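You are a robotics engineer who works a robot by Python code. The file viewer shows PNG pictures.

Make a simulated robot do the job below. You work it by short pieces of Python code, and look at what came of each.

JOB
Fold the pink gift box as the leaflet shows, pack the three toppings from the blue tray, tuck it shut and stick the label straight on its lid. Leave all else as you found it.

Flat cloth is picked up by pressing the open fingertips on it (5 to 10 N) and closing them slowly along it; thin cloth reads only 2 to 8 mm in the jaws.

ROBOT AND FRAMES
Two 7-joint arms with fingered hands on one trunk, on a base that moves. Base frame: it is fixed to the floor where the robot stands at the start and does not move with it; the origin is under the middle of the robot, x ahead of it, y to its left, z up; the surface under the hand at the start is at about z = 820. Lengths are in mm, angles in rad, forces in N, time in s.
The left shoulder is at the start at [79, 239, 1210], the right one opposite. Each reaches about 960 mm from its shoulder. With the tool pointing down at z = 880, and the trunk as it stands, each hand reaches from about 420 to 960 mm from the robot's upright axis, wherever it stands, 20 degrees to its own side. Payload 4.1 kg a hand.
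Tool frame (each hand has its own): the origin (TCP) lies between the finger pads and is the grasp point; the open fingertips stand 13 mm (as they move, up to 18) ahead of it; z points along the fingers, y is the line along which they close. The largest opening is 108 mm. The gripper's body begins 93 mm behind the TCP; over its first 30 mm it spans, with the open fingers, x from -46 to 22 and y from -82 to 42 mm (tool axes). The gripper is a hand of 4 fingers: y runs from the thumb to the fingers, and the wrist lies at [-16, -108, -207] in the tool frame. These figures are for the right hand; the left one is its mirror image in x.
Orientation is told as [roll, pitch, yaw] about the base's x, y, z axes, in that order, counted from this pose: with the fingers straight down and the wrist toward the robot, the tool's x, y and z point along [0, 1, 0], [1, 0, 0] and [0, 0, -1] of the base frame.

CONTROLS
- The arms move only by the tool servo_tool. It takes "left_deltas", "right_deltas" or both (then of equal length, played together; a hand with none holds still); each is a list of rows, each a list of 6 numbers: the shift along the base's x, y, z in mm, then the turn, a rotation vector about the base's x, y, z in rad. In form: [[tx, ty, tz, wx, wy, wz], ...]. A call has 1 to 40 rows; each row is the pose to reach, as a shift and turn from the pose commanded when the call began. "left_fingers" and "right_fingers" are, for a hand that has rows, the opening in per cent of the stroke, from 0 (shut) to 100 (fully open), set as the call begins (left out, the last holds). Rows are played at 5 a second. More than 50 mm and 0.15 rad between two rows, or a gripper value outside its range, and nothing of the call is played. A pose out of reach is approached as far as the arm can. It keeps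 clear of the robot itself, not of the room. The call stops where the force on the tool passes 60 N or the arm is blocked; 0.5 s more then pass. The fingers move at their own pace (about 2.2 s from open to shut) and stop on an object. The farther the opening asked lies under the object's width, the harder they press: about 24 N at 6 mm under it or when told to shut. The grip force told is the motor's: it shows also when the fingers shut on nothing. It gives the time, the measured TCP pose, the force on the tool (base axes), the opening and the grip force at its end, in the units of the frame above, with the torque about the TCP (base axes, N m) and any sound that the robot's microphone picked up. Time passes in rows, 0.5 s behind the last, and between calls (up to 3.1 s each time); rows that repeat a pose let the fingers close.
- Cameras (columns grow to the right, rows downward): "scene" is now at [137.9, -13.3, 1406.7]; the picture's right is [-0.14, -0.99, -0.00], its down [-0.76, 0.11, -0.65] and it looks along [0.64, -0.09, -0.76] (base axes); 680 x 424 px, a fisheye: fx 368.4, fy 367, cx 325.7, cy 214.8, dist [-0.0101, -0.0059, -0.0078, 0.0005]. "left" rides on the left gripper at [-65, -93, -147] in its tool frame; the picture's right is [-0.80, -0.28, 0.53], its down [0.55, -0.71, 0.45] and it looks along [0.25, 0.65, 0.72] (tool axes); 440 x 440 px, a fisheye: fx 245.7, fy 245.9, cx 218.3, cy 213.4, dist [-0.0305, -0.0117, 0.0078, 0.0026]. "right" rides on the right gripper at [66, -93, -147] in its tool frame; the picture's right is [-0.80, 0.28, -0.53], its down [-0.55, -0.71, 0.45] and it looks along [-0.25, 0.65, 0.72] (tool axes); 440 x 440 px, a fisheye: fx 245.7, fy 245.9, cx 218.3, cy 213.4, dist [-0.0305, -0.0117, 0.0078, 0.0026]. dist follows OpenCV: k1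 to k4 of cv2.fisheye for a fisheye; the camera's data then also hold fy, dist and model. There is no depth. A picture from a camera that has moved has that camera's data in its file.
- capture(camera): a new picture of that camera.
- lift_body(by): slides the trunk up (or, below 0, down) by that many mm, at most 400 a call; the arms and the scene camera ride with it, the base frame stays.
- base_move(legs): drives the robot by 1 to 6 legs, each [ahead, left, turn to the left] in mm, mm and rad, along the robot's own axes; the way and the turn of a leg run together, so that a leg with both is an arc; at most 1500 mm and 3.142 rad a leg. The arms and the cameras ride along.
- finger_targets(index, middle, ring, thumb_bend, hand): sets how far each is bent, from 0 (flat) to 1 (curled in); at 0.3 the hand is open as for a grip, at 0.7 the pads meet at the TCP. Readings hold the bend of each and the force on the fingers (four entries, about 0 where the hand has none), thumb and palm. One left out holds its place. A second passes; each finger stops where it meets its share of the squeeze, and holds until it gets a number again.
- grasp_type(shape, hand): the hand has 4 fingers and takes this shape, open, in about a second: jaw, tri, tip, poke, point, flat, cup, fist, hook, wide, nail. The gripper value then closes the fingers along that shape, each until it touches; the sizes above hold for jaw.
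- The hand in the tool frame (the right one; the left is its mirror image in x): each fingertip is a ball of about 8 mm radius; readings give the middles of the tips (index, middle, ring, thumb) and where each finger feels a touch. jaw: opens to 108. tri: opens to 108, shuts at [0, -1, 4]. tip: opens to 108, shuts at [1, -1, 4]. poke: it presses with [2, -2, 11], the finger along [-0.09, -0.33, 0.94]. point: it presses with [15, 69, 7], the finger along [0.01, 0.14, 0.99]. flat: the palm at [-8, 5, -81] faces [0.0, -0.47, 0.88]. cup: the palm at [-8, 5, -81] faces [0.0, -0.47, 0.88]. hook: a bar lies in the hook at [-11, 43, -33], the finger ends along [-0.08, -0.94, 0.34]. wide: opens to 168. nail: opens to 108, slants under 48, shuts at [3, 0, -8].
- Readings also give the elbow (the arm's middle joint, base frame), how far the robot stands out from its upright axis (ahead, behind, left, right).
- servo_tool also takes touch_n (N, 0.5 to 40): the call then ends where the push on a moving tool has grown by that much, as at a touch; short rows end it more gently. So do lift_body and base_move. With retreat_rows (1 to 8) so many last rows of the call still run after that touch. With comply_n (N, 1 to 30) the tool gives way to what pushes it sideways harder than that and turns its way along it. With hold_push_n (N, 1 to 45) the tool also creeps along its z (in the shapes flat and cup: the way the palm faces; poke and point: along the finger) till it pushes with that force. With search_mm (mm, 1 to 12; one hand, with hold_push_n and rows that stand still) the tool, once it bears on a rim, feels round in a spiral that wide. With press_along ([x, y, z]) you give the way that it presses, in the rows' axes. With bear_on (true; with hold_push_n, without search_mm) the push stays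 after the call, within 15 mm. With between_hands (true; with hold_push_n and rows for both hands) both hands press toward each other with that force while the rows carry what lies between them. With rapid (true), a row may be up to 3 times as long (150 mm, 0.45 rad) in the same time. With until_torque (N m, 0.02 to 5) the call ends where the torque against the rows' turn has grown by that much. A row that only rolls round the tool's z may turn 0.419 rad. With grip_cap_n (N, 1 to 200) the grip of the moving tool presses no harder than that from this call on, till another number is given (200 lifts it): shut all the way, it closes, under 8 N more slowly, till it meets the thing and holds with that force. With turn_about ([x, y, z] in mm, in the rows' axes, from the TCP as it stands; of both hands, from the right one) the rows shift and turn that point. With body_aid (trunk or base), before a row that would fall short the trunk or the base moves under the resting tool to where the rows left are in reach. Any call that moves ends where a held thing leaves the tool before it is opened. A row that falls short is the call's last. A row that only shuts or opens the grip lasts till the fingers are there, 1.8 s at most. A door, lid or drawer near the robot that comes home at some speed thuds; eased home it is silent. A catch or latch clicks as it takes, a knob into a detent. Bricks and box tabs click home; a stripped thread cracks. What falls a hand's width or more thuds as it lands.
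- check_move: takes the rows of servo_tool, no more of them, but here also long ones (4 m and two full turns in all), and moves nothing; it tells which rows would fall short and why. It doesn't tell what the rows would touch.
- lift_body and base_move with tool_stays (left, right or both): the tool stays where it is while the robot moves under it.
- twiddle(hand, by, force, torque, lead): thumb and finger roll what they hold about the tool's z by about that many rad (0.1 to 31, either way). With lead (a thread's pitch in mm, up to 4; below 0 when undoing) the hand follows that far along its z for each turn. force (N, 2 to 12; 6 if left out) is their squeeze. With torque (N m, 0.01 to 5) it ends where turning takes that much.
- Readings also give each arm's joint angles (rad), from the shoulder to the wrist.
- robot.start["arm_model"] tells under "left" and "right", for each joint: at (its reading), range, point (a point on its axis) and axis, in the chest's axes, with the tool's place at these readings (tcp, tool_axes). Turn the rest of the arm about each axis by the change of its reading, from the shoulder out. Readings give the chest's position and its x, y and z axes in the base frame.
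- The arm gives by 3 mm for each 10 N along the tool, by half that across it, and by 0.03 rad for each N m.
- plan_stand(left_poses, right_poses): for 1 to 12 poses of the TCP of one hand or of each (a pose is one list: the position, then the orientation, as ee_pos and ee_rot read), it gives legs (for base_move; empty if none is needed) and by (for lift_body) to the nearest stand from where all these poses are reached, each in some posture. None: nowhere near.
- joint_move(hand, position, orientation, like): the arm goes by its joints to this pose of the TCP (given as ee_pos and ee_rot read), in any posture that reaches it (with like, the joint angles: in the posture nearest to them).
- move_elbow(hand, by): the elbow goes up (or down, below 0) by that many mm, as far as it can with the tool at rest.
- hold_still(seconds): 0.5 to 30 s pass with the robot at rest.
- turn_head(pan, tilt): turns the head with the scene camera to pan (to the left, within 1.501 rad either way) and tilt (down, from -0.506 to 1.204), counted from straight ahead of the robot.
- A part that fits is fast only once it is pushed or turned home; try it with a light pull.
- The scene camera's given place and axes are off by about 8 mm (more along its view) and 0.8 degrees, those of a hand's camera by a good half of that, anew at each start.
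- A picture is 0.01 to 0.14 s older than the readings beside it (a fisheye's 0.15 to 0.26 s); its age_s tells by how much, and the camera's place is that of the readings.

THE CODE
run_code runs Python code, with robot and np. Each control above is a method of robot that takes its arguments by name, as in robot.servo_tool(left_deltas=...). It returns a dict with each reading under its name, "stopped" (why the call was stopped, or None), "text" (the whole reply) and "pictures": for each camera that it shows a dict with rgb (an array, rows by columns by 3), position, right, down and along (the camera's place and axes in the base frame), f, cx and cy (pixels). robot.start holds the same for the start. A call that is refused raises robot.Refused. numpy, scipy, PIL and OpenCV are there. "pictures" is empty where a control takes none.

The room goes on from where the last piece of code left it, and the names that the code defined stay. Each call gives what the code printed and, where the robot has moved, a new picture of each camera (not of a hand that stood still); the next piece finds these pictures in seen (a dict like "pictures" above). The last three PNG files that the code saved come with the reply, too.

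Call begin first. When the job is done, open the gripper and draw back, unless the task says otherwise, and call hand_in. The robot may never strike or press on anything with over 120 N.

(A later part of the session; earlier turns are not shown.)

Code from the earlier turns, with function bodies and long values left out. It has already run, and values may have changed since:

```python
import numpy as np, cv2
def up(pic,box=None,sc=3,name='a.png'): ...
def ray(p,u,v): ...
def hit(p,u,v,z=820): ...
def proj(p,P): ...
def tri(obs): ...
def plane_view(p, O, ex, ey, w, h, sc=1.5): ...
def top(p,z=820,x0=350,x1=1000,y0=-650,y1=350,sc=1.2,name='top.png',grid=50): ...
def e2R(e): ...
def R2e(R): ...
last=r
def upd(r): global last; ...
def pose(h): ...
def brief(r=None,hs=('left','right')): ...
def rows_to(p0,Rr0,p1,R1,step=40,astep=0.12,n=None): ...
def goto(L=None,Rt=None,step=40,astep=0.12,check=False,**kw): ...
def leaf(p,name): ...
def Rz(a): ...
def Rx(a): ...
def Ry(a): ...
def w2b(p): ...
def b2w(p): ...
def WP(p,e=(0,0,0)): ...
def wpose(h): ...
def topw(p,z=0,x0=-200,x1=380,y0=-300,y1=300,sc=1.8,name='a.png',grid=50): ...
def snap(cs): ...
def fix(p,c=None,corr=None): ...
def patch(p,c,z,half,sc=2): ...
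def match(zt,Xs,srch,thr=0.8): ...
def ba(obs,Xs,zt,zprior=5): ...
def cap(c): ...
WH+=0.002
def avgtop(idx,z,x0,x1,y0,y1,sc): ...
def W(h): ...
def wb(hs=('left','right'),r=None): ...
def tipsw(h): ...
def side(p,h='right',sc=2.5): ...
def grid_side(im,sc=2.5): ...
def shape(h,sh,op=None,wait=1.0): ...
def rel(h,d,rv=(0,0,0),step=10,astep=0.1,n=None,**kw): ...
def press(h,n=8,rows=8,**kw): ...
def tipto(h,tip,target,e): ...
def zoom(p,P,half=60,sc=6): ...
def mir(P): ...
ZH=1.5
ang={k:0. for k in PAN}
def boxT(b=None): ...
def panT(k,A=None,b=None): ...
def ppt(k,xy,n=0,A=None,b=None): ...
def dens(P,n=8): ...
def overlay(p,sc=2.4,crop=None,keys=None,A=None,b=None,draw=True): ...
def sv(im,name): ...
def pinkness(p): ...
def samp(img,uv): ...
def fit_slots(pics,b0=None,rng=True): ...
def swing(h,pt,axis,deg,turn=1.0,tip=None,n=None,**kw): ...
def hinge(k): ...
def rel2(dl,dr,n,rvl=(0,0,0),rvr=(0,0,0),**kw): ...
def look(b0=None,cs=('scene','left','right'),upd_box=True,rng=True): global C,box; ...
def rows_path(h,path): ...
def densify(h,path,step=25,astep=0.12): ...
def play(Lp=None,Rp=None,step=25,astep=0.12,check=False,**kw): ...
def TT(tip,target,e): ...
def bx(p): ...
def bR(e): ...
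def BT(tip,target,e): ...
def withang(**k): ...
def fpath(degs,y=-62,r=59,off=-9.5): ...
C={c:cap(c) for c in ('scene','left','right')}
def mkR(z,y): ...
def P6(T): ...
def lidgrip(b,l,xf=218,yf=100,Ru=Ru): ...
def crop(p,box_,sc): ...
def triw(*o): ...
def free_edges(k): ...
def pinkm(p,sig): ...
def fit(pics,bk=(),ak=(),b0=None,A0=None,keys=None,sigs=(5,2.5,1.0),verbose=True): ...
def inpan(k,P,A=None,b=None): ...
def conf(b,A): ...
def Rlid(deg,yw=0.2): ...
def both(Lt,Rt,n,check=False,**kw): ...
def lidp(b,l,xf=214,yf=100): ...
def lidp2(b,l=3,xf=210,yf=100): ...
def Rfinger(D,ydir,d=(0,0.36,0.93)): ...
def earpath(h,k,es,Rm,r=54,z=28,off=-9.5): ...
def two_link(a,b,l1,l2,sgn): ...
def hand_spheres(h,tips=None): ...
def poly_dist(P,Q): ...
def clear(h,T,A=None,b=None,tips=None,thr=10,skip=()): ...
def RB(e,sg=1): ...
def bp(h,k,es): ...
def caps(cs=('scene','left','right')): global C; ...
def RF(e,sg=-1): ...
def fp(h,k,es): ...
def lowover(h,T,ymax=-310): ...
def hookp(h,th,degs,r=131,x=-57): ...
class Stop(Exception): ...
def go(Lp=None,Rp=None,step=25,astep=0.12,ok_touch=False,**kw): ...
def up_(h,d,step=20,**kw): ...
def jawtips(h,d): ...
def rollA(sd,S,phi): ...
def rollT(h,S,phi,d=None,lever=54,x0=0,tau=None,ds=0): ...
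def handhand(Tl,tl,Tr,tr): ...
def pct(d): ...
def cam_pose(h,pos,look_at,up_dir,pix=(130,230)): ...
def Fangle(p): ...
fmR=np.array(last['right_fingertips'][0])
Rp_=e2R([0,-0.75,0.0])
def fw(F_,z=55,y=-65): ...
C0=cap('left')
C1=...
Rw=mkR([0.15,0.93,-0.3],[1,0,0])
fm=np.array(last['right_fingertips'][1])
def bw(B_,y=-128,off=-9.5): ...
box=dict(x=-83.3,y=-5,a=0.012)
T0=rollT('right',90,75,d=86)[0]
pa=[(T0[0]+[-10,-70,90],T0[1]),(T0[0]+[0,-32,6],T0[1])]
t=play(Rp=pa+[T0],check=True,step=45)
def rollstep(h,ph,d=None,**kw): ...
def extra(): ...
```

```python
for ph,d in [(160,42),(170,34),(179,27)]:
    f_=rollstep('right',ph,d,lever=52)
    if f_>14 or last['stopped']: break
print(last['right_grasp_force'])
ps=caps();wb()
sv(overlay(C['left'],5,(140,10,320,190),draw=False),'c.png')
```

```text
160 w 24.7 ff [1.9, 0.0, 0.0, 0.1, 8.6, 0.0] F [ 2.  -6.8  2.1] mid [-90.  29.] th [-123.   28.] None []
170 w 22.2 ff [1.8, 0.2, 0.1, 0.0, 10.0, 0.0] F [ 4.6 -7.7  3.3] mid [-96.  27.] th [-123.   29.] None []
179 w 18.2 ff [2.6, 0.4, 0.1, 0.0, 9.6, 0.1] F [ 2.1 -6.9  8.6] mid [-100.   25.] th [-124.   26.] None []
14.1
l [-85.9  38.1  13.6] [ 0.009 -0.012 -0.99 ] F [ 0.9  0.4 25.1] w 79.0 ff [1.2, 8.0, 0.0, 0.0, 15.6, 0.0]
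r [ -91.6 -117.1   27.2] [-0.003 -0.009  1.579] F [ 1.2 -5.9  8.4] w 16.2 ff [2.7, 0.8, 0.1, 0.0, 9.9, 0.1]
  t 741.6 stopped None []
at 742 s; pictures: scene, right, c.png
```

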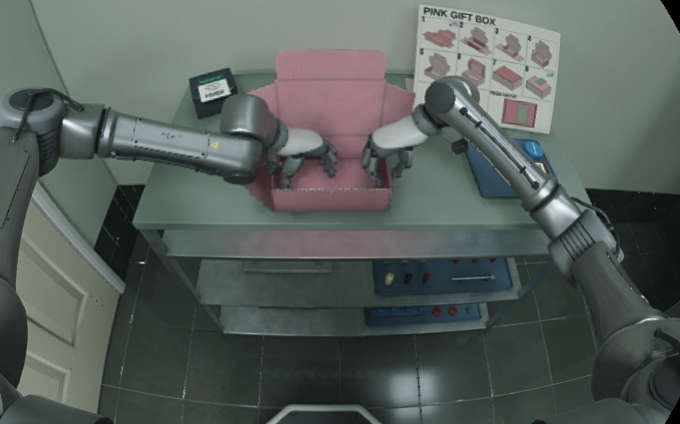

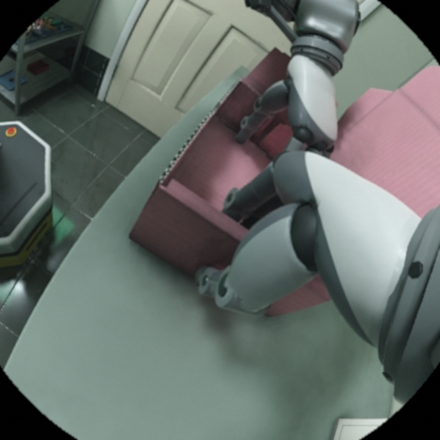

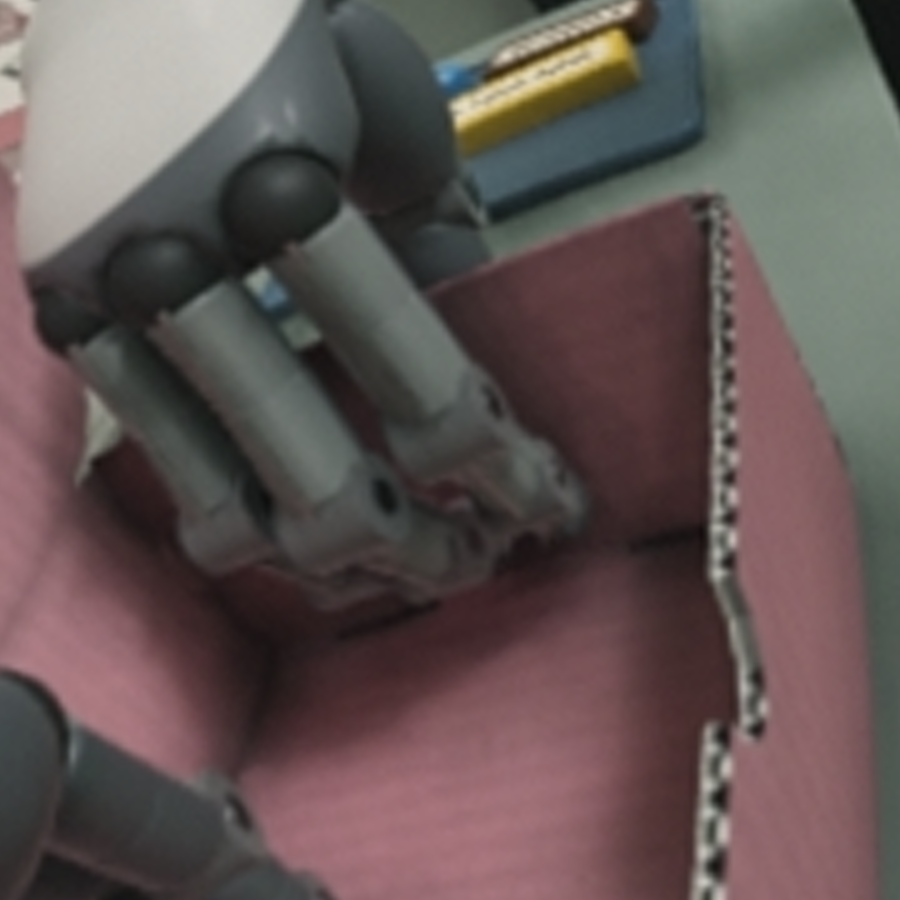

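```python
print(last.keys())
rel('right',[0,-2,0.5],n=2);wb(['right']);print(extra())
upd(robot.servo_tool(right_deltas=[[0]*6]*8,right_fingers=0,grip_cap_n=20));wb(['right']);print(last['text'])
print(inpan('base',tipsw('right'))+[0,0,ZH])
ps=caps()
sv(overlay(C['left'],5,(140,10,320,190),draw=False),'c.png')
```

```text
dict_keys(['stopped', 'text', 'clock', 'left_ee_pos', 'left_ee_rot', 'left_contact_force', 'left_mean force', 'left_still pressing with', 'left_moment', 'left_grip_width', 'left_grasp_force', 'left_shape', 'left_bend', 'left_finger forces', 'left_fingertips', 'left_touch', 'left_joint angles', 'left_elbow', 'right_ee_pos', 'right_ee_rot', 'right_contact_force', 'right_mean force', 'right_moment', 'right_grip_width', 'right_grasp_force', 'right_shape', 'right_bend', 'right_finger forces', 'right_fingertips', 'right_touch', 'right_joint angles', 'right_elbow', 'trunk travel left (down, up)', 'robot x, y, heading', 'stands out', 'chest position', 'chest axes', 'head pan, tilt', 'pictures'])
r [ -91.8 -117.8   27.3] [4.000e-03 1.000e-03 1.579e+00] F [ 2.2 -3.1  7.7] w 14.2 ff [4.5, 2.2, 0.1, 0.1, 9.5, 0.0]
  t 742.5 stopped None ["right joints allow a turn about the tool's z of: [2.793, -2.443]"]
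[]
r [ -91.8 -117.6   27.4] [0.004 0.    1.58 ] F [ 3.  -1.7  7.3] w 12.0 ff [6.8, 4.6, 1.9, 0.0, 15.2, 0.0]
  t 744.6 stopped None ["right joints allow a turn about the tool's z of: [2.793, -2.443]"]
clock: 744.6
left_ee_pos: [630.7, -191.2, 833.6]
left_ee_rot: [0.007, -0.012, -0.613]
left_contact_force: [-0.7, -0.2, 25.5]
left_mean force: [-0.24, 0.57, 24.99]
left_still pressing with: 25
left_moment: [0.32, 0.31, -0.05]
left_grip_width: 79.0
left_grasp_force: 0.5
left_shape: jaw
left_bend: [0.4, 0.41, 0.4, 0.41]
left_finger forces: [1.0, 8.3, 0.0, 0.0, 15.9, 0.1]
left_fingertips: [[-9.1, 46.8, 3.5], [10.1, 47.9, 4.1], [28.0, 48.5, -0.1], [6.3, -48.7, 1.3]]
left_touch: [[-12.6, 51.3, 11.3], [10.0, 48.3, 11.5], -, [2.4, -54.7, 10.8]]
left_joint angles: [1.335, 0.744, -1.768, 1.726, 0.899, -0.436, 0.695]
left_elbow: [297.5, 68.5, 1193.0]
right_ee_pos: [682.7, -338.4, 847.4]
right_ee_rot: [0.004, 0.0, 1.957]
right_contact_force: [3.4, -0.5, 7.3]
right_mean force: [3.55, -1.21, 7.14]
right_moment: [-0.04, 0.02, 0.04]
right_grip_width: 12.0
right_grasp_force: 20.2
right_shape: jaw
right_bend: [0.7, 0.7, 0.69, 0.65]
right_finger forces: [6.8, 4.6, 1.9, 0.0, 15.2, 0.0]
right_fingertips: [[7.7, 9.7, 3.9], [-10.9, 10.6, 1.5], [-26.9, 11.3, -1.7], [0.9, -9.8, 1.5]]
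right_touch: [[8.2, 5.0, 2.7], [-9.9, 4.8, 2.1], [-26.7, 5.1, -0.7], [1.4, -5.8, 0.5]]
right_joint angles: [0.77, 0.592, -0.616, 1.56, 1.405, -1.389, -0.812]
right_elbow: [520.2, -693.3, 1017.7]
right joints allow a turn about the tool's z of: [2.793, -2.443]
trunk travel left (down, up): [-728.0, 212.0]
robot x, y, heading: [34.6, -458.3, 0.374]
stands out: [723.0, 289.0, 471.0, 485.0]
chest position: [38.6, -457.4, 1220.5]
chest axes: [[0.9298, 0.3682, -0.0017], [-0.3682, 0.9298, 0.0004], [0.0017, 0.0002, 1.0]]
head pan, tilt: [0.002, 0.949]
[[ -17.55348989 -102.78898207   23.53083112]
 [   1.05840522 -101.94102363   25.85641212]
 [  17.072972   -101.28580297   28.99238669]
 [ -10.79849924 -122.30794752   25.90361199]]
at 745 s; pictures: scene, right, c.png
```

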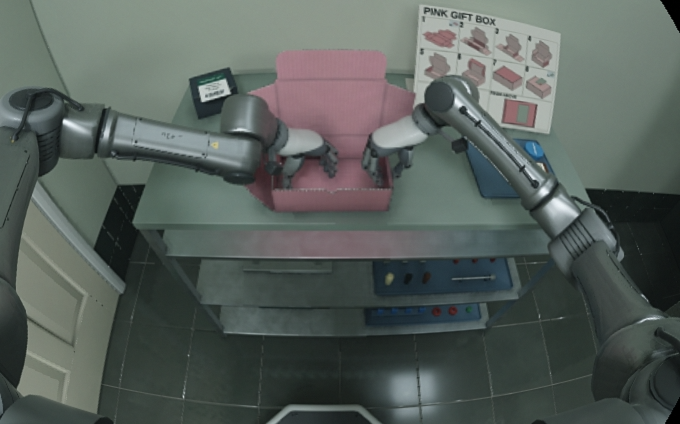

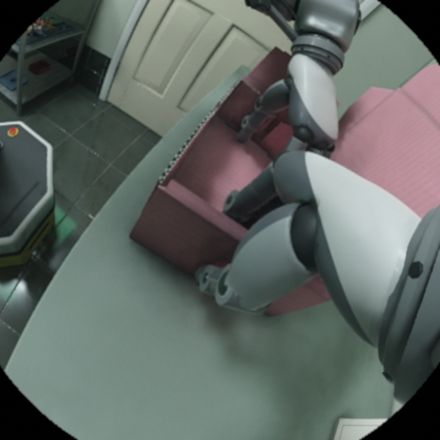

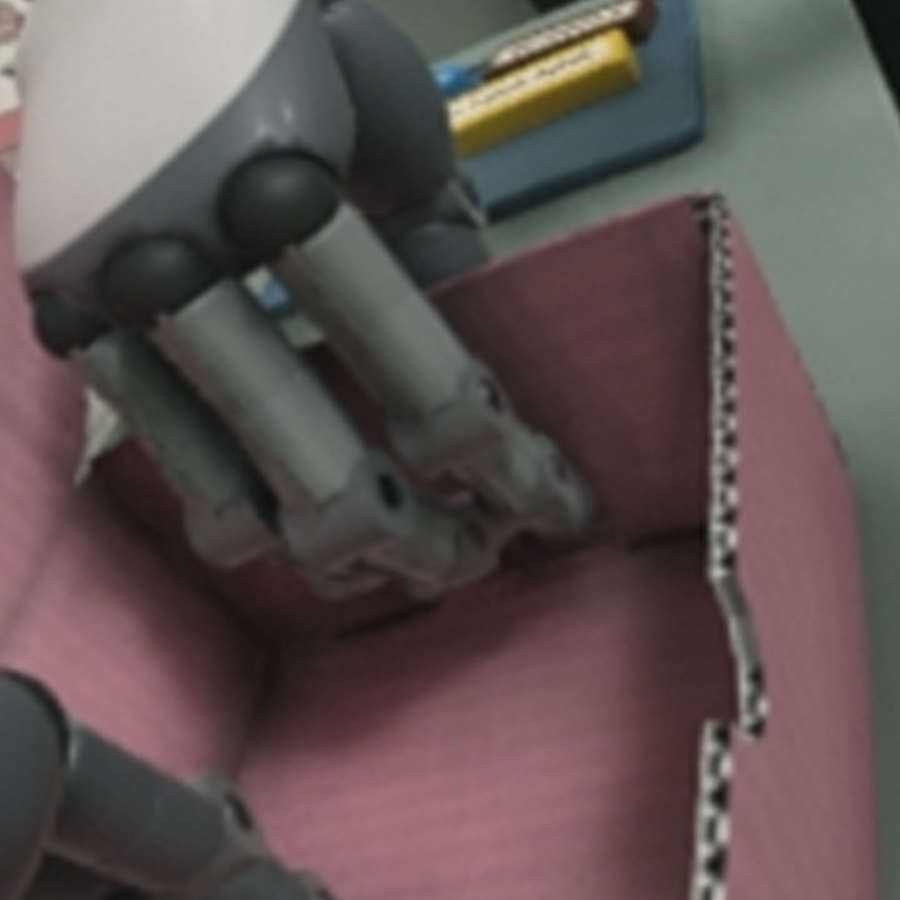

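```python
KNOWN=set(k.split('_',1)[1] for k in last if k.startswith(('left_','right_')))
def upd(r):
    global last
    last=r
    for k in r:
        if k not in ('stopped','text','clock','trunk travel left (down, up)','robot x, y, heading','stands out','chest position','chest axes','head pan, tilt','pictures') and not k.startswith(('left','right')): print('  >>',k,r[k])
        elif 'sound' in k: print('  >>',k,r[k])
    for l in r['text'].split('\n'):
        if any(w in l.lower() for w in ('sound','click','thud','crack','heard')): print('  SOUND:',l)
    return r
for op in (15,25,40):
    upd(robot.servo_tool(right_deltas=[[0]*6]*4,right_fingers=op));wb(['right'])
ps=caps()
sv(overlay(C['left'],5,(140,10,320,190),draw=False),'c.png')
```

```text
r [ -92.7 -118.2   27.5] [ 0.008 -0.002  1.58 ] F [0.2 1.  0. ] w 19.4 ff [0.5, 0.3, 0.1, 0.1, 0.0, 0.0]
  t 747.4 stopped None ["right joints allow a turn about the tool's z of: [2.793, -2.443]"]
r [ -92.7 -118.2   27.7] [ 0.008 -0.002  1.58 ] F [0.  1.2 1.5] w 25.7 ff [0.6, 0.5, 0.0, 0.1, 0.1, 0.1]
  t 749.2 stopped None ["right joints allow a turn about the tool's z of: [2.793, -2.443]"]
r [ -92.7 -118.3   27.7] [ 0.008 -0.003  1.582] F [-0.3  0.6  0.9] w 44.0 ff [0.2, 0.7, 0.0, 0.0, 0.1, 0.0]
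  t 750.6 stopped None ["right joints allow a turn about the tool's z of: [2.793, -2.443]"]
at 751 s; pictures: scene, right, c.png
```

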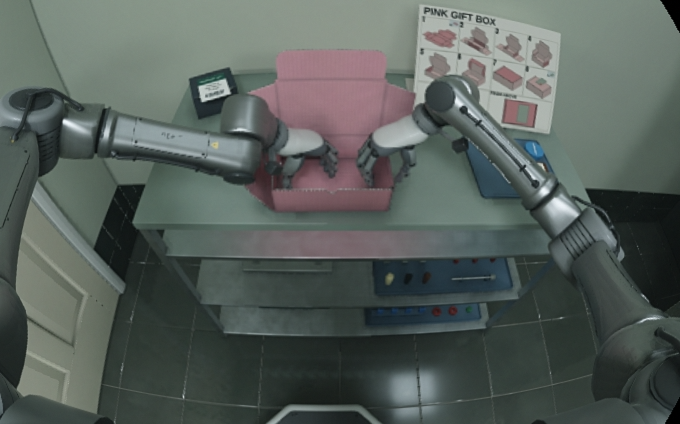

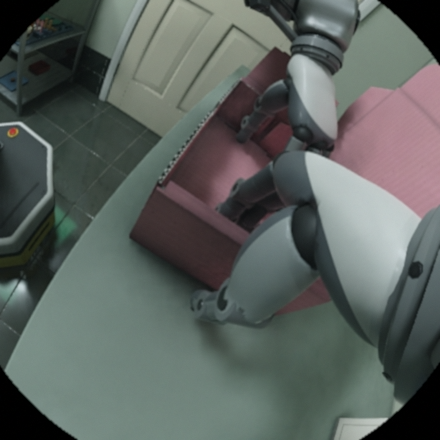

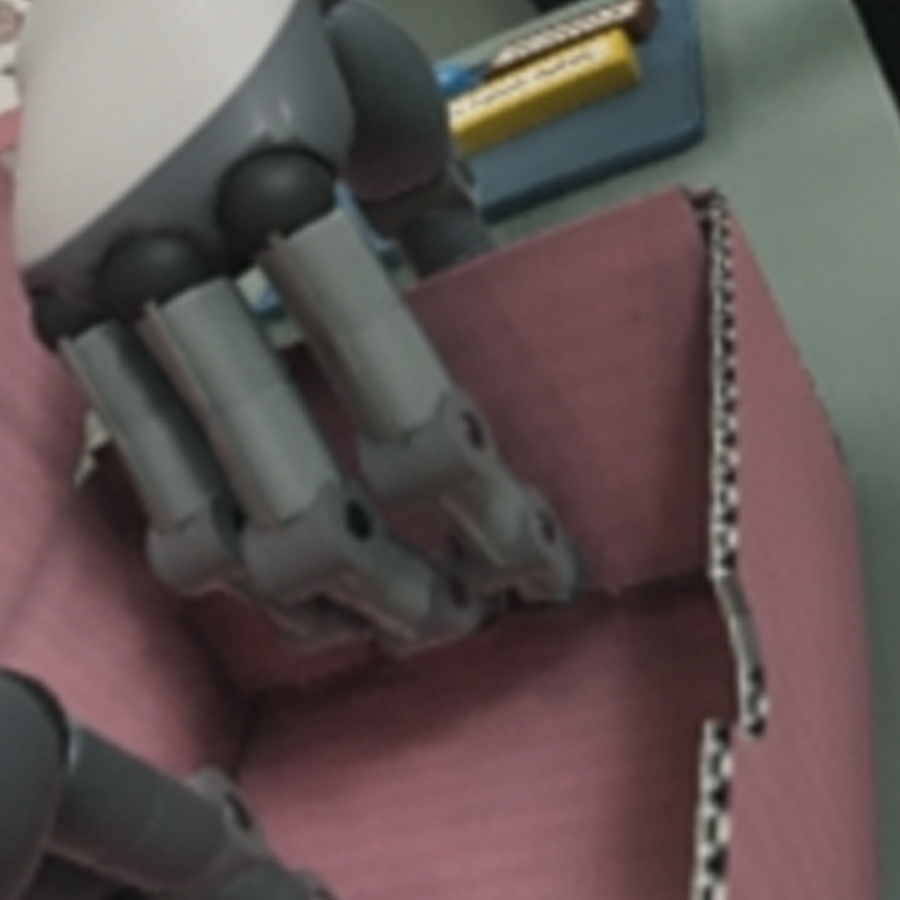

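```python
rel('right',[0,1.5,-8],n=4);wb(['right'])
upd(robot.servo_tool(right_deltas=[[0]*6]*8,right_fingers=0,grip_cap_n=200));wb(['right']);print(last['right_touch'],last['right_grasp_force'])
upd(robot.hold_still(seconds=1));wb(['right']);print(last['right_touch'],last['right_grasp_force'],last['right_mean force'])
print(inpan('base',tipsw('right'))+[0,0,ZH])
ps=caps()
sv(overlay(C['left'],8,(170,60,300,160),draw=False),'c.png');sv(overlay(C['right'],6,(110,150,280,320),draw=False),'b.png')
```

```text
r [ -92.2 -116.2   16.5] [ 0.008 -0.003  1.582] F [-1.   0.8  0.7] w 44.1 ff [0.2, 0.7, 0.0, 0.1, 0.0, 0.0]
  t 752.2 stopped None ["right joints allow a turn about the tool's z of: [2.967, -2.443]"]
r [ -92.2 -119.5   15.7] [0.008 0.005 1.579] F [  1.  -10.3   0.5] w 15.9 ff [6.0, 0.4, 1.2, 0.0, 18.5, 0.0]
  t 755.9 stopped None ["right joints allow a turn about the tool's z of: [2.967, -2.443]"]
[[8.5, 10.0, 2.7], [-9.8, 9.4, 1.1], [-27.6, 8.8, 0.1], [2.5, -0.3, 1.5]] 24.1
r [ -92.2 -119.3   16. ] [0.009 0.005 1.578] F [ 1.6 -9.1  0.1] w 14.6 ff [5.5, 0.8, 1.4, 0.1, 18.0, 0.0]
  t 756.9 stopped None []
[[9.2, 8.7, 3.4], [-9.4, 8.9, 0.9], [-27.2, 9.5, -0.9], [1.8, 0.5, 1.9]] 24.2 [4.54, -9.57, 0.31]
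[[ -18.78460425  -98.87039688   13.101052  ]
 [  -0.16369099  -98.15054767   14.92955037]
 [  18.35014687  -98.53117927   16.5644593 ]
 [ -12.37647051 -119.29790488   13.844516  ]]
at 757 s; pictures: scene, right, c.png, b.png
```

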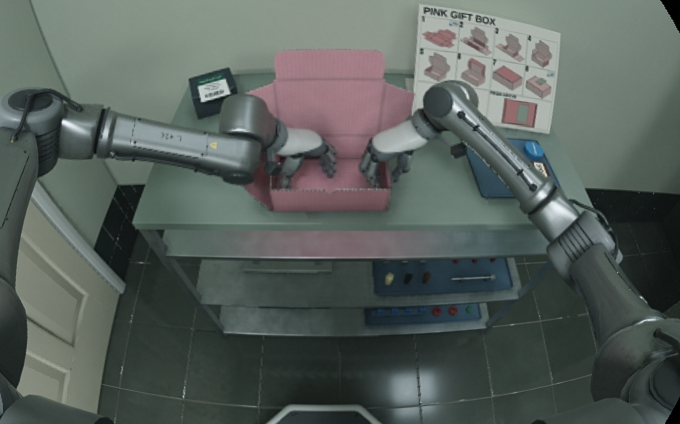

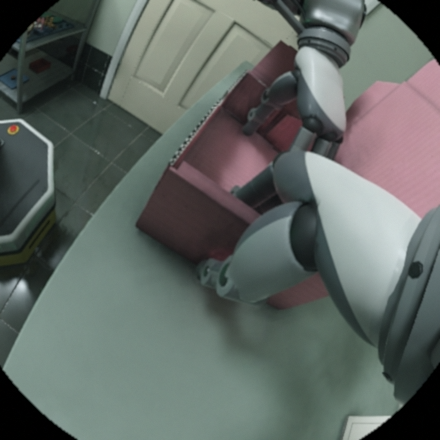

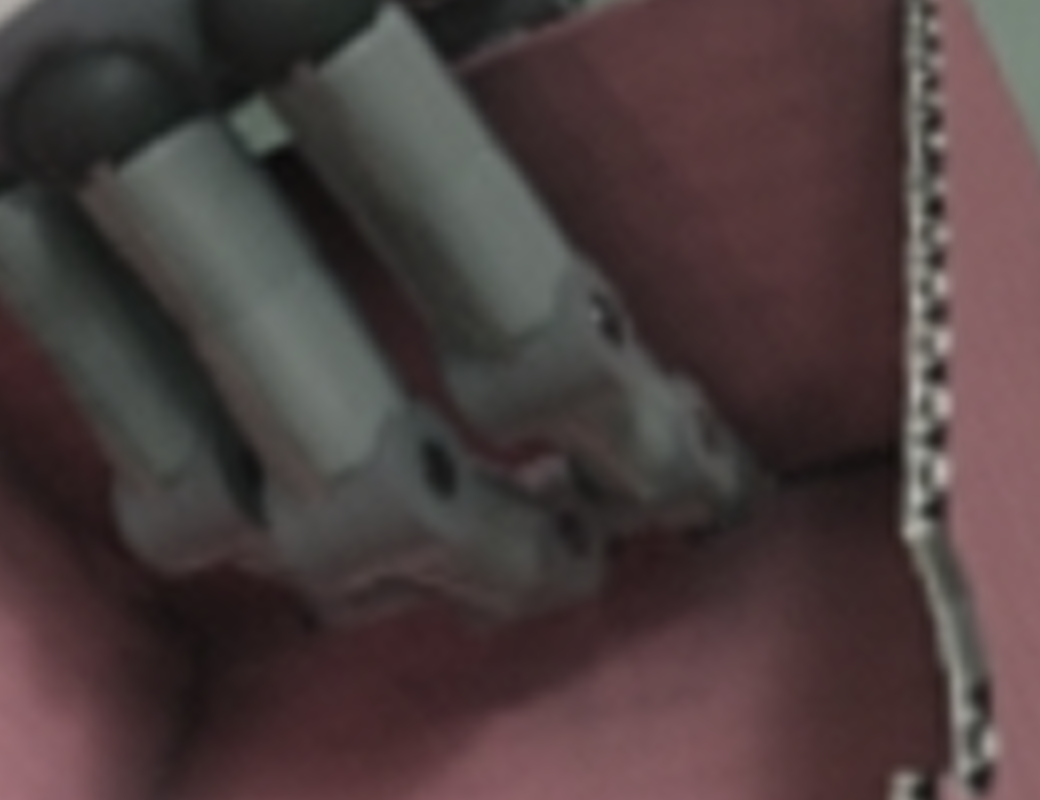

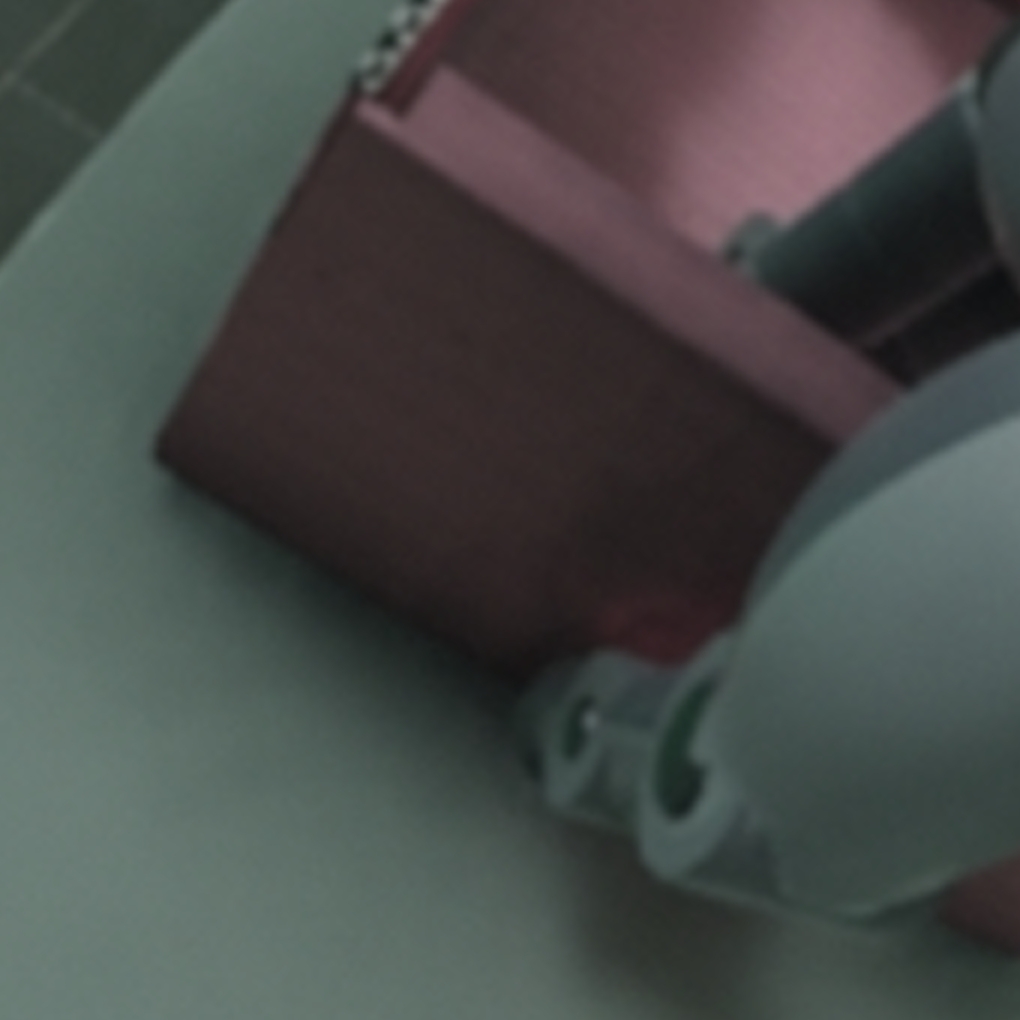

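```python
for k in range(6):
    upd(robot.servo_tool(right_deltas=[list(Rz(WH)@[0,-1.2,0])+[0,0,0]]*3))
    Fm=Rz(-WH)@last.get('right_mean force',last['right_contact_force'])
    print(k,np.round(wpose('right')[0],1),'F',np.round(Fm,1),'w',last['right_grip_width'],last['right_finger forces'],last['right_touch'])
    if Fm[1]>3: break
ps=caps()
sv(overlay(C['left'],8,(170,60,300,160),draw=False),'c.png');sv(overlay(C['right'],6,(110,150,280,320),draw=False),'b.png')
```

```text
0 [ -92.3 -119.5   15.9] F [ 1.5 -8.6 -0.1] w 14.6 [6.1, 1.6, 1.7, 0.0, 18.0, 0.0] [[9.6, 9.5, 2.8], [-10.1, 8.9, 0.5], [-28.1, 9.0, -0.7], [2.4, -0.1, 2.1]]
1 [ -92.4 -119.6   16.2] F [ 2.6 -6.4  0. ] w 13.2 [6.2, 2.6, 2.9, 0.0, 17.5, 0.0] [[8.9, 9.1, 3.2], [-8.9, 8.1, 1.3], [-26.3, 9.6, -0.6], [2.9, 0.2, 1.8]]
2 [ -92.6 -119.8   16.2] F [ 3.  -3.7  0. ] w 13.8 [6.7, 3.1, 2.8, 0.0, 16.4, 0.0] [[9.3, 9.6, 3.2], [-10.6, 10.0, 1.4], [-27.0, 9.9, -1.5], [2.2, -0.7, 1.9]]
3 [ -92.  -120.5   15.2] F [ 3.3 -1.8 -0.1] w 12.0 [6.9, 4.2, 3.4, 0.0, 16.5, 0.1] [[9.9, 10.5, 4.2], [-9.2, 9.8, 1.1], [-27.1, 9.5, -0.7], [1.9, 0.8, 1.9]]
4 [ -92.  -120.9   15.3] F [ 3.7 -0.3 -0. ] w 11.9 [7.6, 4.6, 3.8, 0.0, 15.6, 0.0] [[9.9, 10.2, 3.8], [-8.7, 10.6, 1.5], [-26.6, 9.4, -1.3], [2.3, 0.4, 1.6]]
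5 [ -92.1 -121.    15.1] F [3.3 1.4 0.2] w 12.1 [8.2, 5.3, 4.0, 0.0, 15.8, 0.0] [[10.4, 11.4, 3.2], [-9.6, 9.6, 1.3], [-26.4, 10.0, -1.3], [2.1, 0.7, 1.8]]
at 765 s; pictures: scene, c.png, b.png
```

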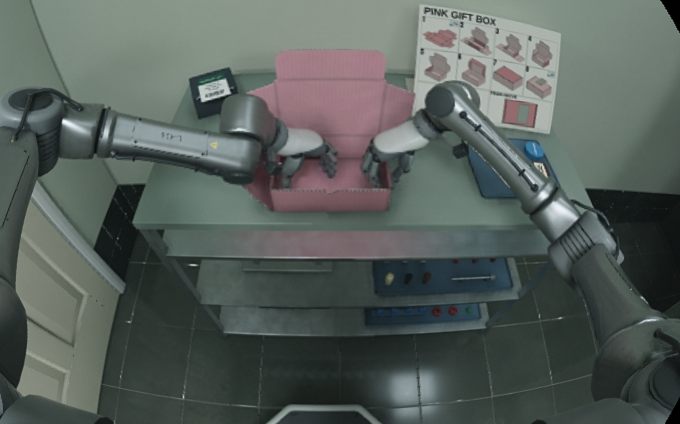

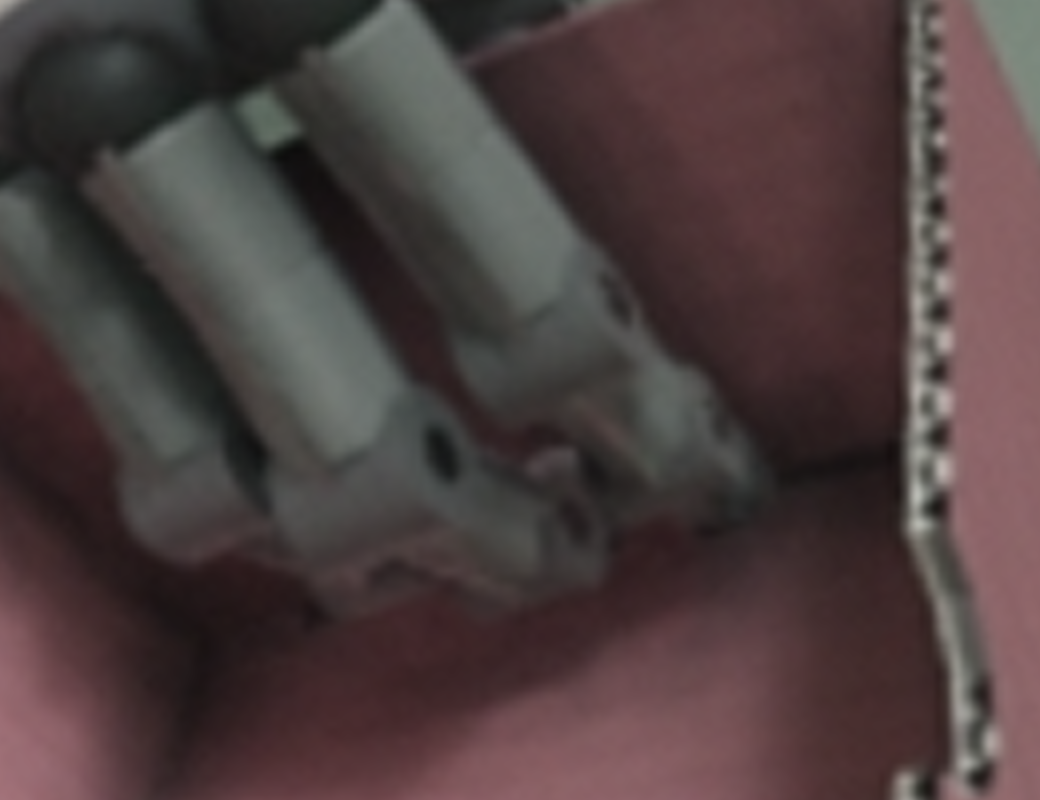

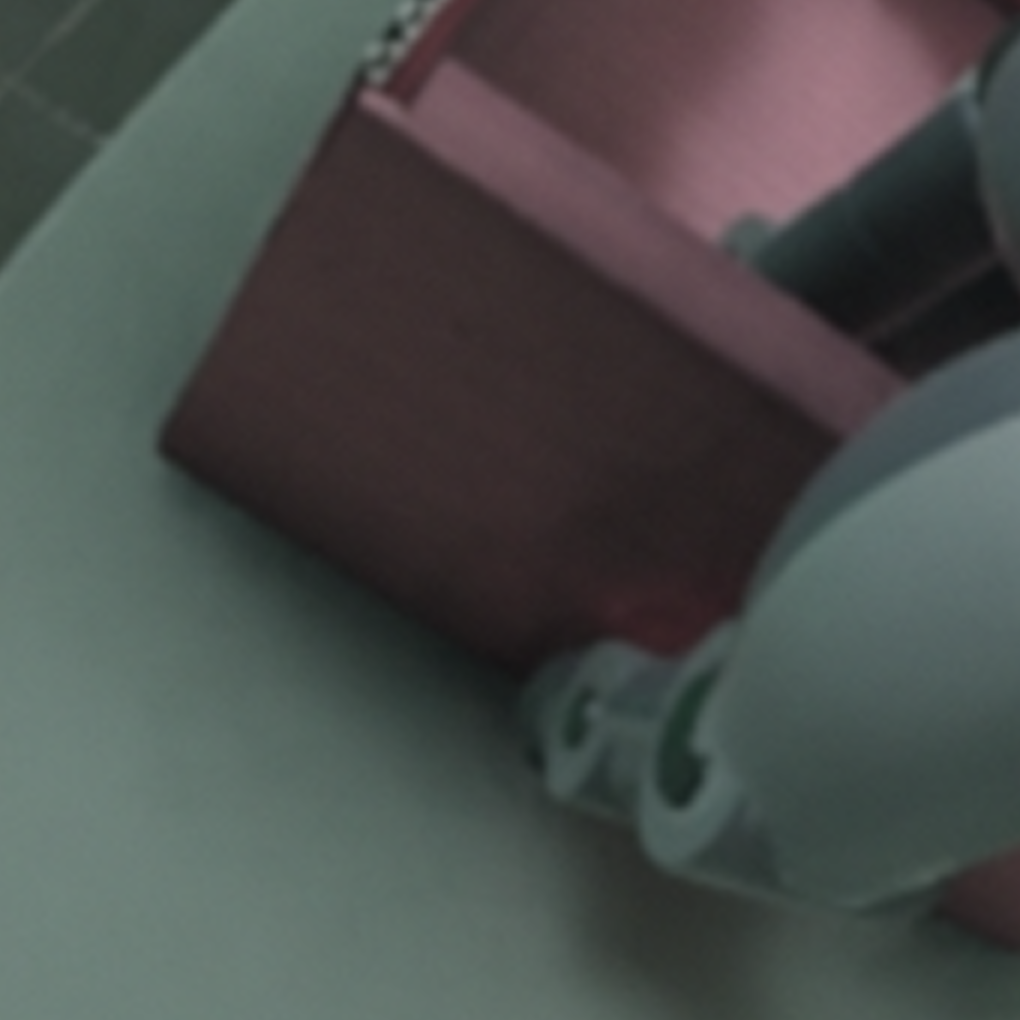

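```python
for k in range(3):
    upd(robot.servo_tool(right_deltas=[list(Rz(WH)@[0,-1.2,0])+[0,0,0]]*3))
    Fm=Rz(-WH)@last.get('right_mean force',last['right_contact_force'])
    print(k,np.round(wpose('right')[0],1),'F',np.round(Fm,1),'w',last['right_grip_width'],last['right_finger forces'],last['right_touch'])
Cc=cap('left')
for op in (15,30):
    upd(robot.servo_tool(right_deltas=[[0]*6]*4,right_fingers=op));wb(['right'])
ps=caps()
sv(overlay(Cc,8,(170,60,300,160),draw=False),'b.png');sv(overlay(C['left'],8,(170,60,300,160),draw=False),'c.png')
```

```text
0 [ -94.4 -121.5   15.7] F [ 3.1  3.  -0.1] w 12.2 [8.4, 6.3, 3.7, 0.0, 15.6, 0.0] [[9.2, 11.4, 4.0], [-9.0, 10.6, 0.7], [-27.0, 11.2, -2.1], [2.6, 2.9, 2.3]]
1 [ -94.6 -122.    15.6] F [3.3 5.  0.1] w 12.3 [9.6, 6.6, 4.0, 0.1, 14.9, 0.0] [[9.1, 11.6, 4.1], [-8.7, 10.2, 0.0], [-26.7, 10.5, -1.7], [1.1, 1.6, 1.9]]
2 [ -91.7 -123.6   15.7] F [ 2.   7.4 -0.2] w 12.7 [10.1, 7.2, 3.9, 0.1, 13.7, 0.1] [[8.5, 12.2, 5.3], [-9.2, 12.6, 0.7], [-26.7, 11.7, -1.9], [1.0, 1.6, 0.6]]
r [ -93.5 -122.2   16.2] [ 0.01  -0.002  1.583] F [-0.2  1.1  0.5] w 15.7 ff [0.9, 0.5, 0.3, 0.0, 0.9, 0.0]
  t 769.6 stopped None ["right joints allow a turn about the tool's z of: [2.967, -2.443]"]
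r [ -93.1 -124.2   15.9] [ 0.008 -0.002  1.583] F [-0.1  0.8  0.3] w 35.9 ff [0.2, 0.2, 0.6, 0.1, 0.1, 0.0]
  t 773.5 stopped None ["right joints allow a turn about the tool's z of: [2.967, -2.443]"]
at 774 s; pictures: scene, right, b.png, c.png
```

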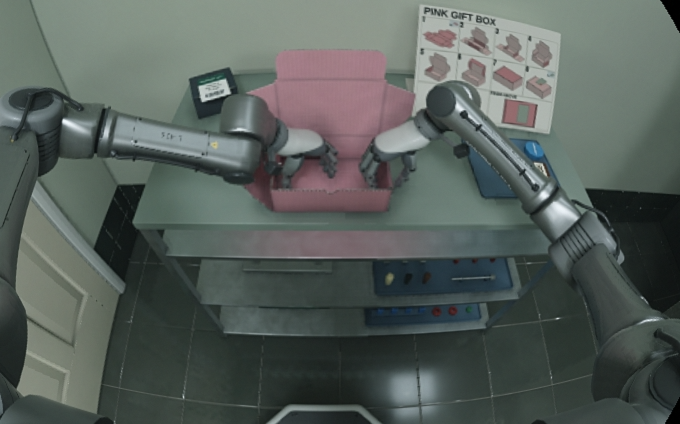

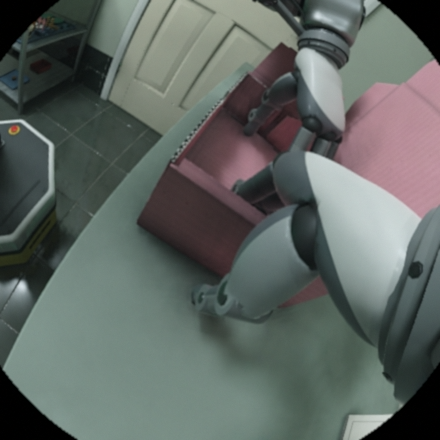

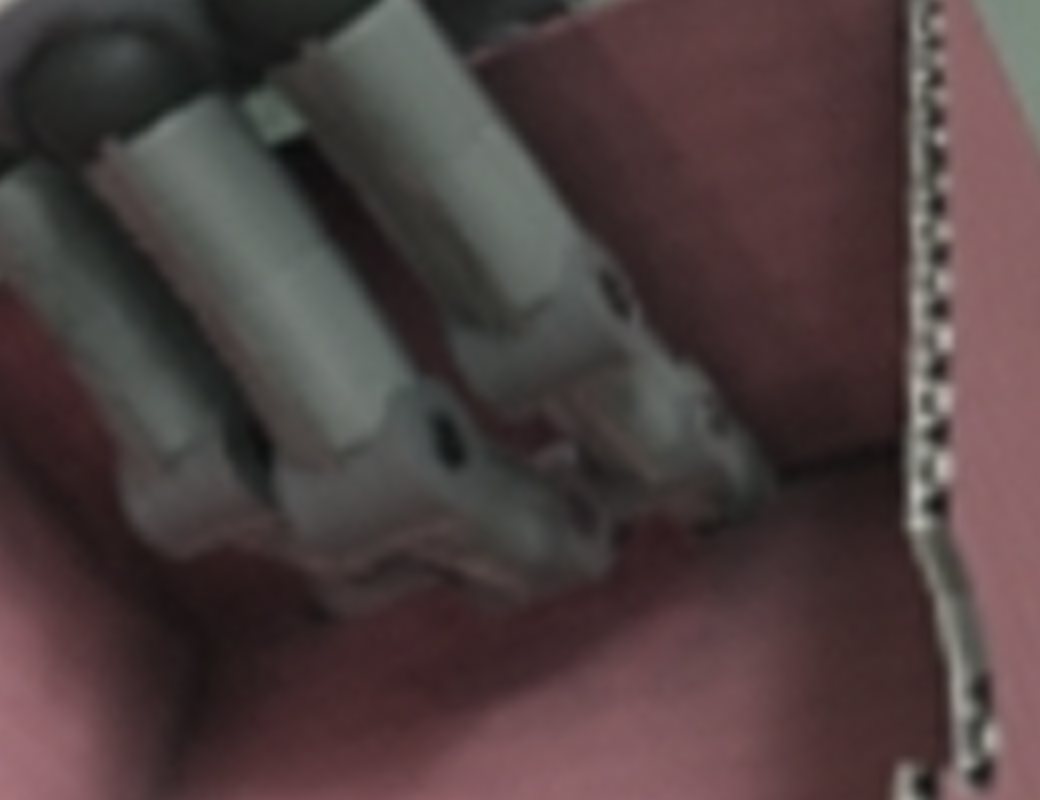

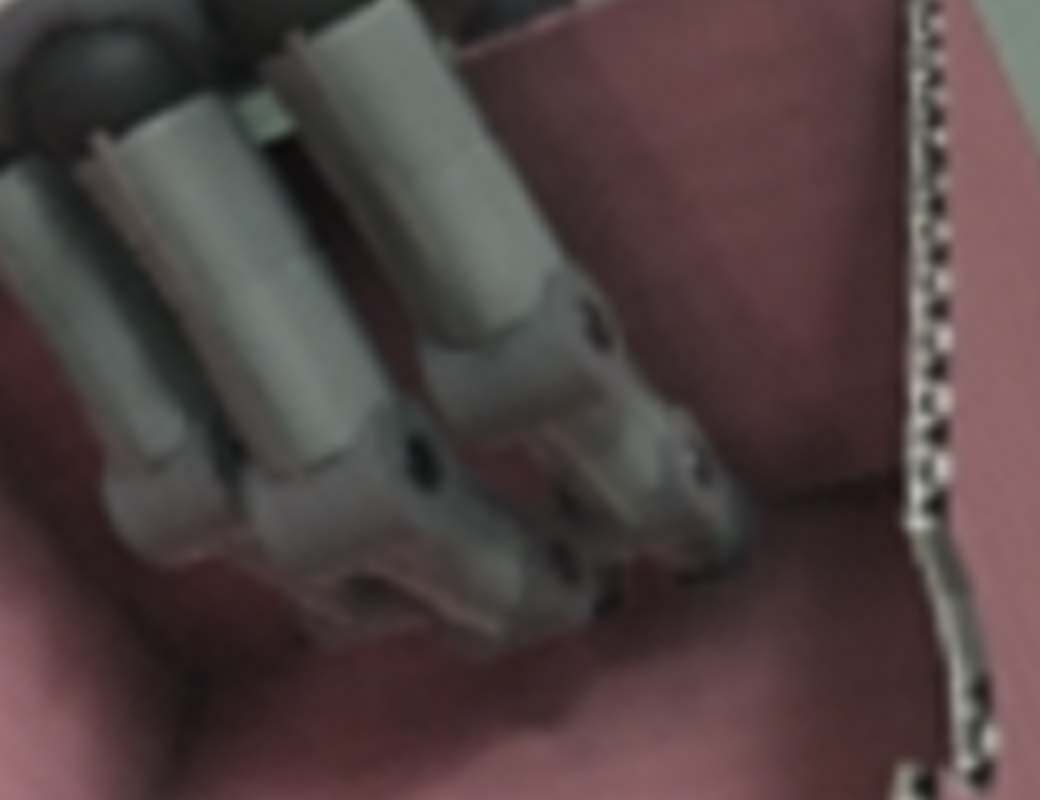

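```python
def enh(p,box_,sc,lo=None,hi=None):
    im=p['rgb'][box_[1]:box_[3],box_[0]:box_[2]].astype(np.float32)
    im=cv2.resize(im,None,fx=sc,fy=sc,interpolation=cv2.INTER_CUBIC)
    lo=np.percentile(im,0.5) if lo is None else lo; hi=np.percentile(im,93) if hi is None else hi
    return (np.clip((im-lo)/(hi-lo),0,1)**0.8*255).astype(np.uint8)
bb=(245,95,295,135)
sv(np.vstack([np.hstack([enh(C1,bb,12,20,130),enh(Cc,bb,12,20,130)]),np.hstack([enh(C['left'],bb,12,20,130),enh(C0,bb,12,20,130)])]),'a.png')
b_,_=fit_slots([C['left']],box,False);print(b_)
```

```text
{'x': np.float64(-84.5), 'y': np.float64(-2.1), 'a': np.float64(-0.0006)}
at 774 s; pictures: a.png
```

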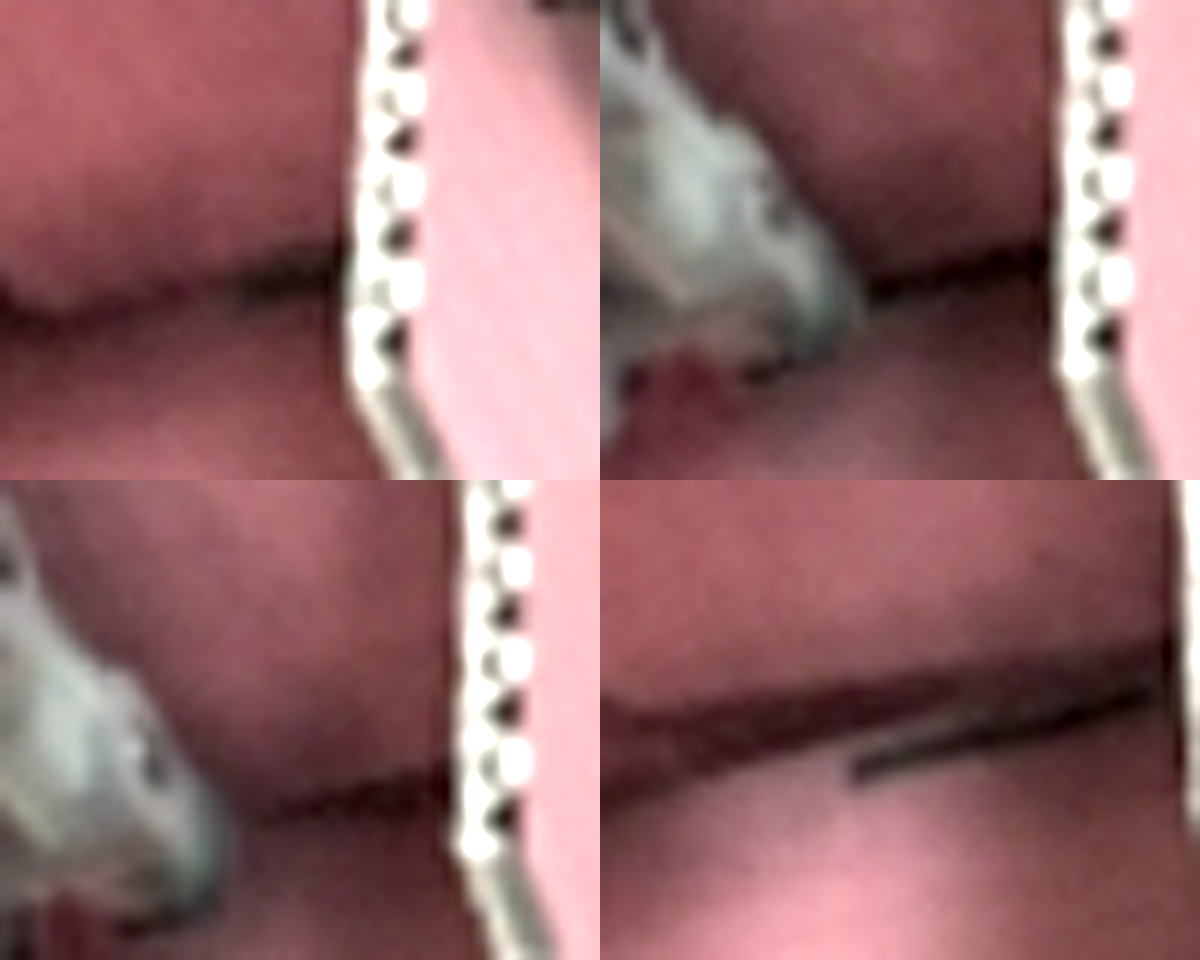

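```python
box=dict(x=-84,y=-2.5,a=0.003)
p_,R_=wpose('right')
go(Rp=[(np.array([p_[0],box['y']-114.5,38]),R_)],step=4)
upd(robot.servo_tool(right_deltas=[[0]*6]*8,right_fingers=0));upd(robot.hold_still(seconds=0.7));wb(['right']);print(last['right_touch'])
for k in range(6):
    upd(robot.servo_tool(right_deltas=[[0,0,-2,0,0,0]]*3))
    Fm=Rz(-WH)@last.get('right_mean force',last['right_contact_force'])
    print(k,np.round(wpose('right')[0],1),'F',np.round(Fm,1),'w',last['right_grip_width'],last['right_finger forces'])
    if Fm[2]>28: break
ps=caps()
sv(enh(C['left'],bb,14,20,130),'c.png');sv(overlay(C['right'],6,(110,150,280,320),draw=False),'b.png')
```

```text
r [ -94.5 -122.7   35.5] [0.01  0.    1.583] F [ 1.  -5.8 -1.1] w 13.8 ff [7.0, 3.3, 1.6, 0.1, 17.8, 0.0]
  t 779.8 stopped None []
[[7.4, 11.3, 3.5], [-9.4, 10.0, 1.8], [-27.5, 9.7, -1.0], [1.7, 1.2, 1.0]]
0 [ -94.3 -122.6   35.3] F [-0.3 -5.9  1. ] w 13.9 [6.6, 4.1, 2.0, 0.1, 18.1, 0.0]
1 [ -93.1 -121.2   35.7] F [-1.  -6.3  4.8] w 14.2 [6.3, 3.6, 2.7, 0.1, 18.6, 0.0]
2 [ -93.1 -121.1   35.2] F [-1.4 -5.1  7.1] w 15.6 [6.5, 3.9, 2.4, 0.1, 17.7, 0.0]
3 [ -94.  -122.    34.9] F [-1.6 -5.5 10.7] w 16.1 [5.6, 4.8, 2.5, 0.0, 18.3, 0.0]
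4 [ -93.7 -121.9   34.4] F [-2.5 -6.  15.1] w 16.2 [6.4, 4.9, 2.9, 0.1, 20.3, 0.1]
5 [ -93.8 -121.1   34.7] F [-3.7 -7.6 17.7] w 15.4 [9.7, 3.7, 1.6, 0.0, 23.0, 0.1]
at 787 s; pictures: scene, right, c.png, b.png
```

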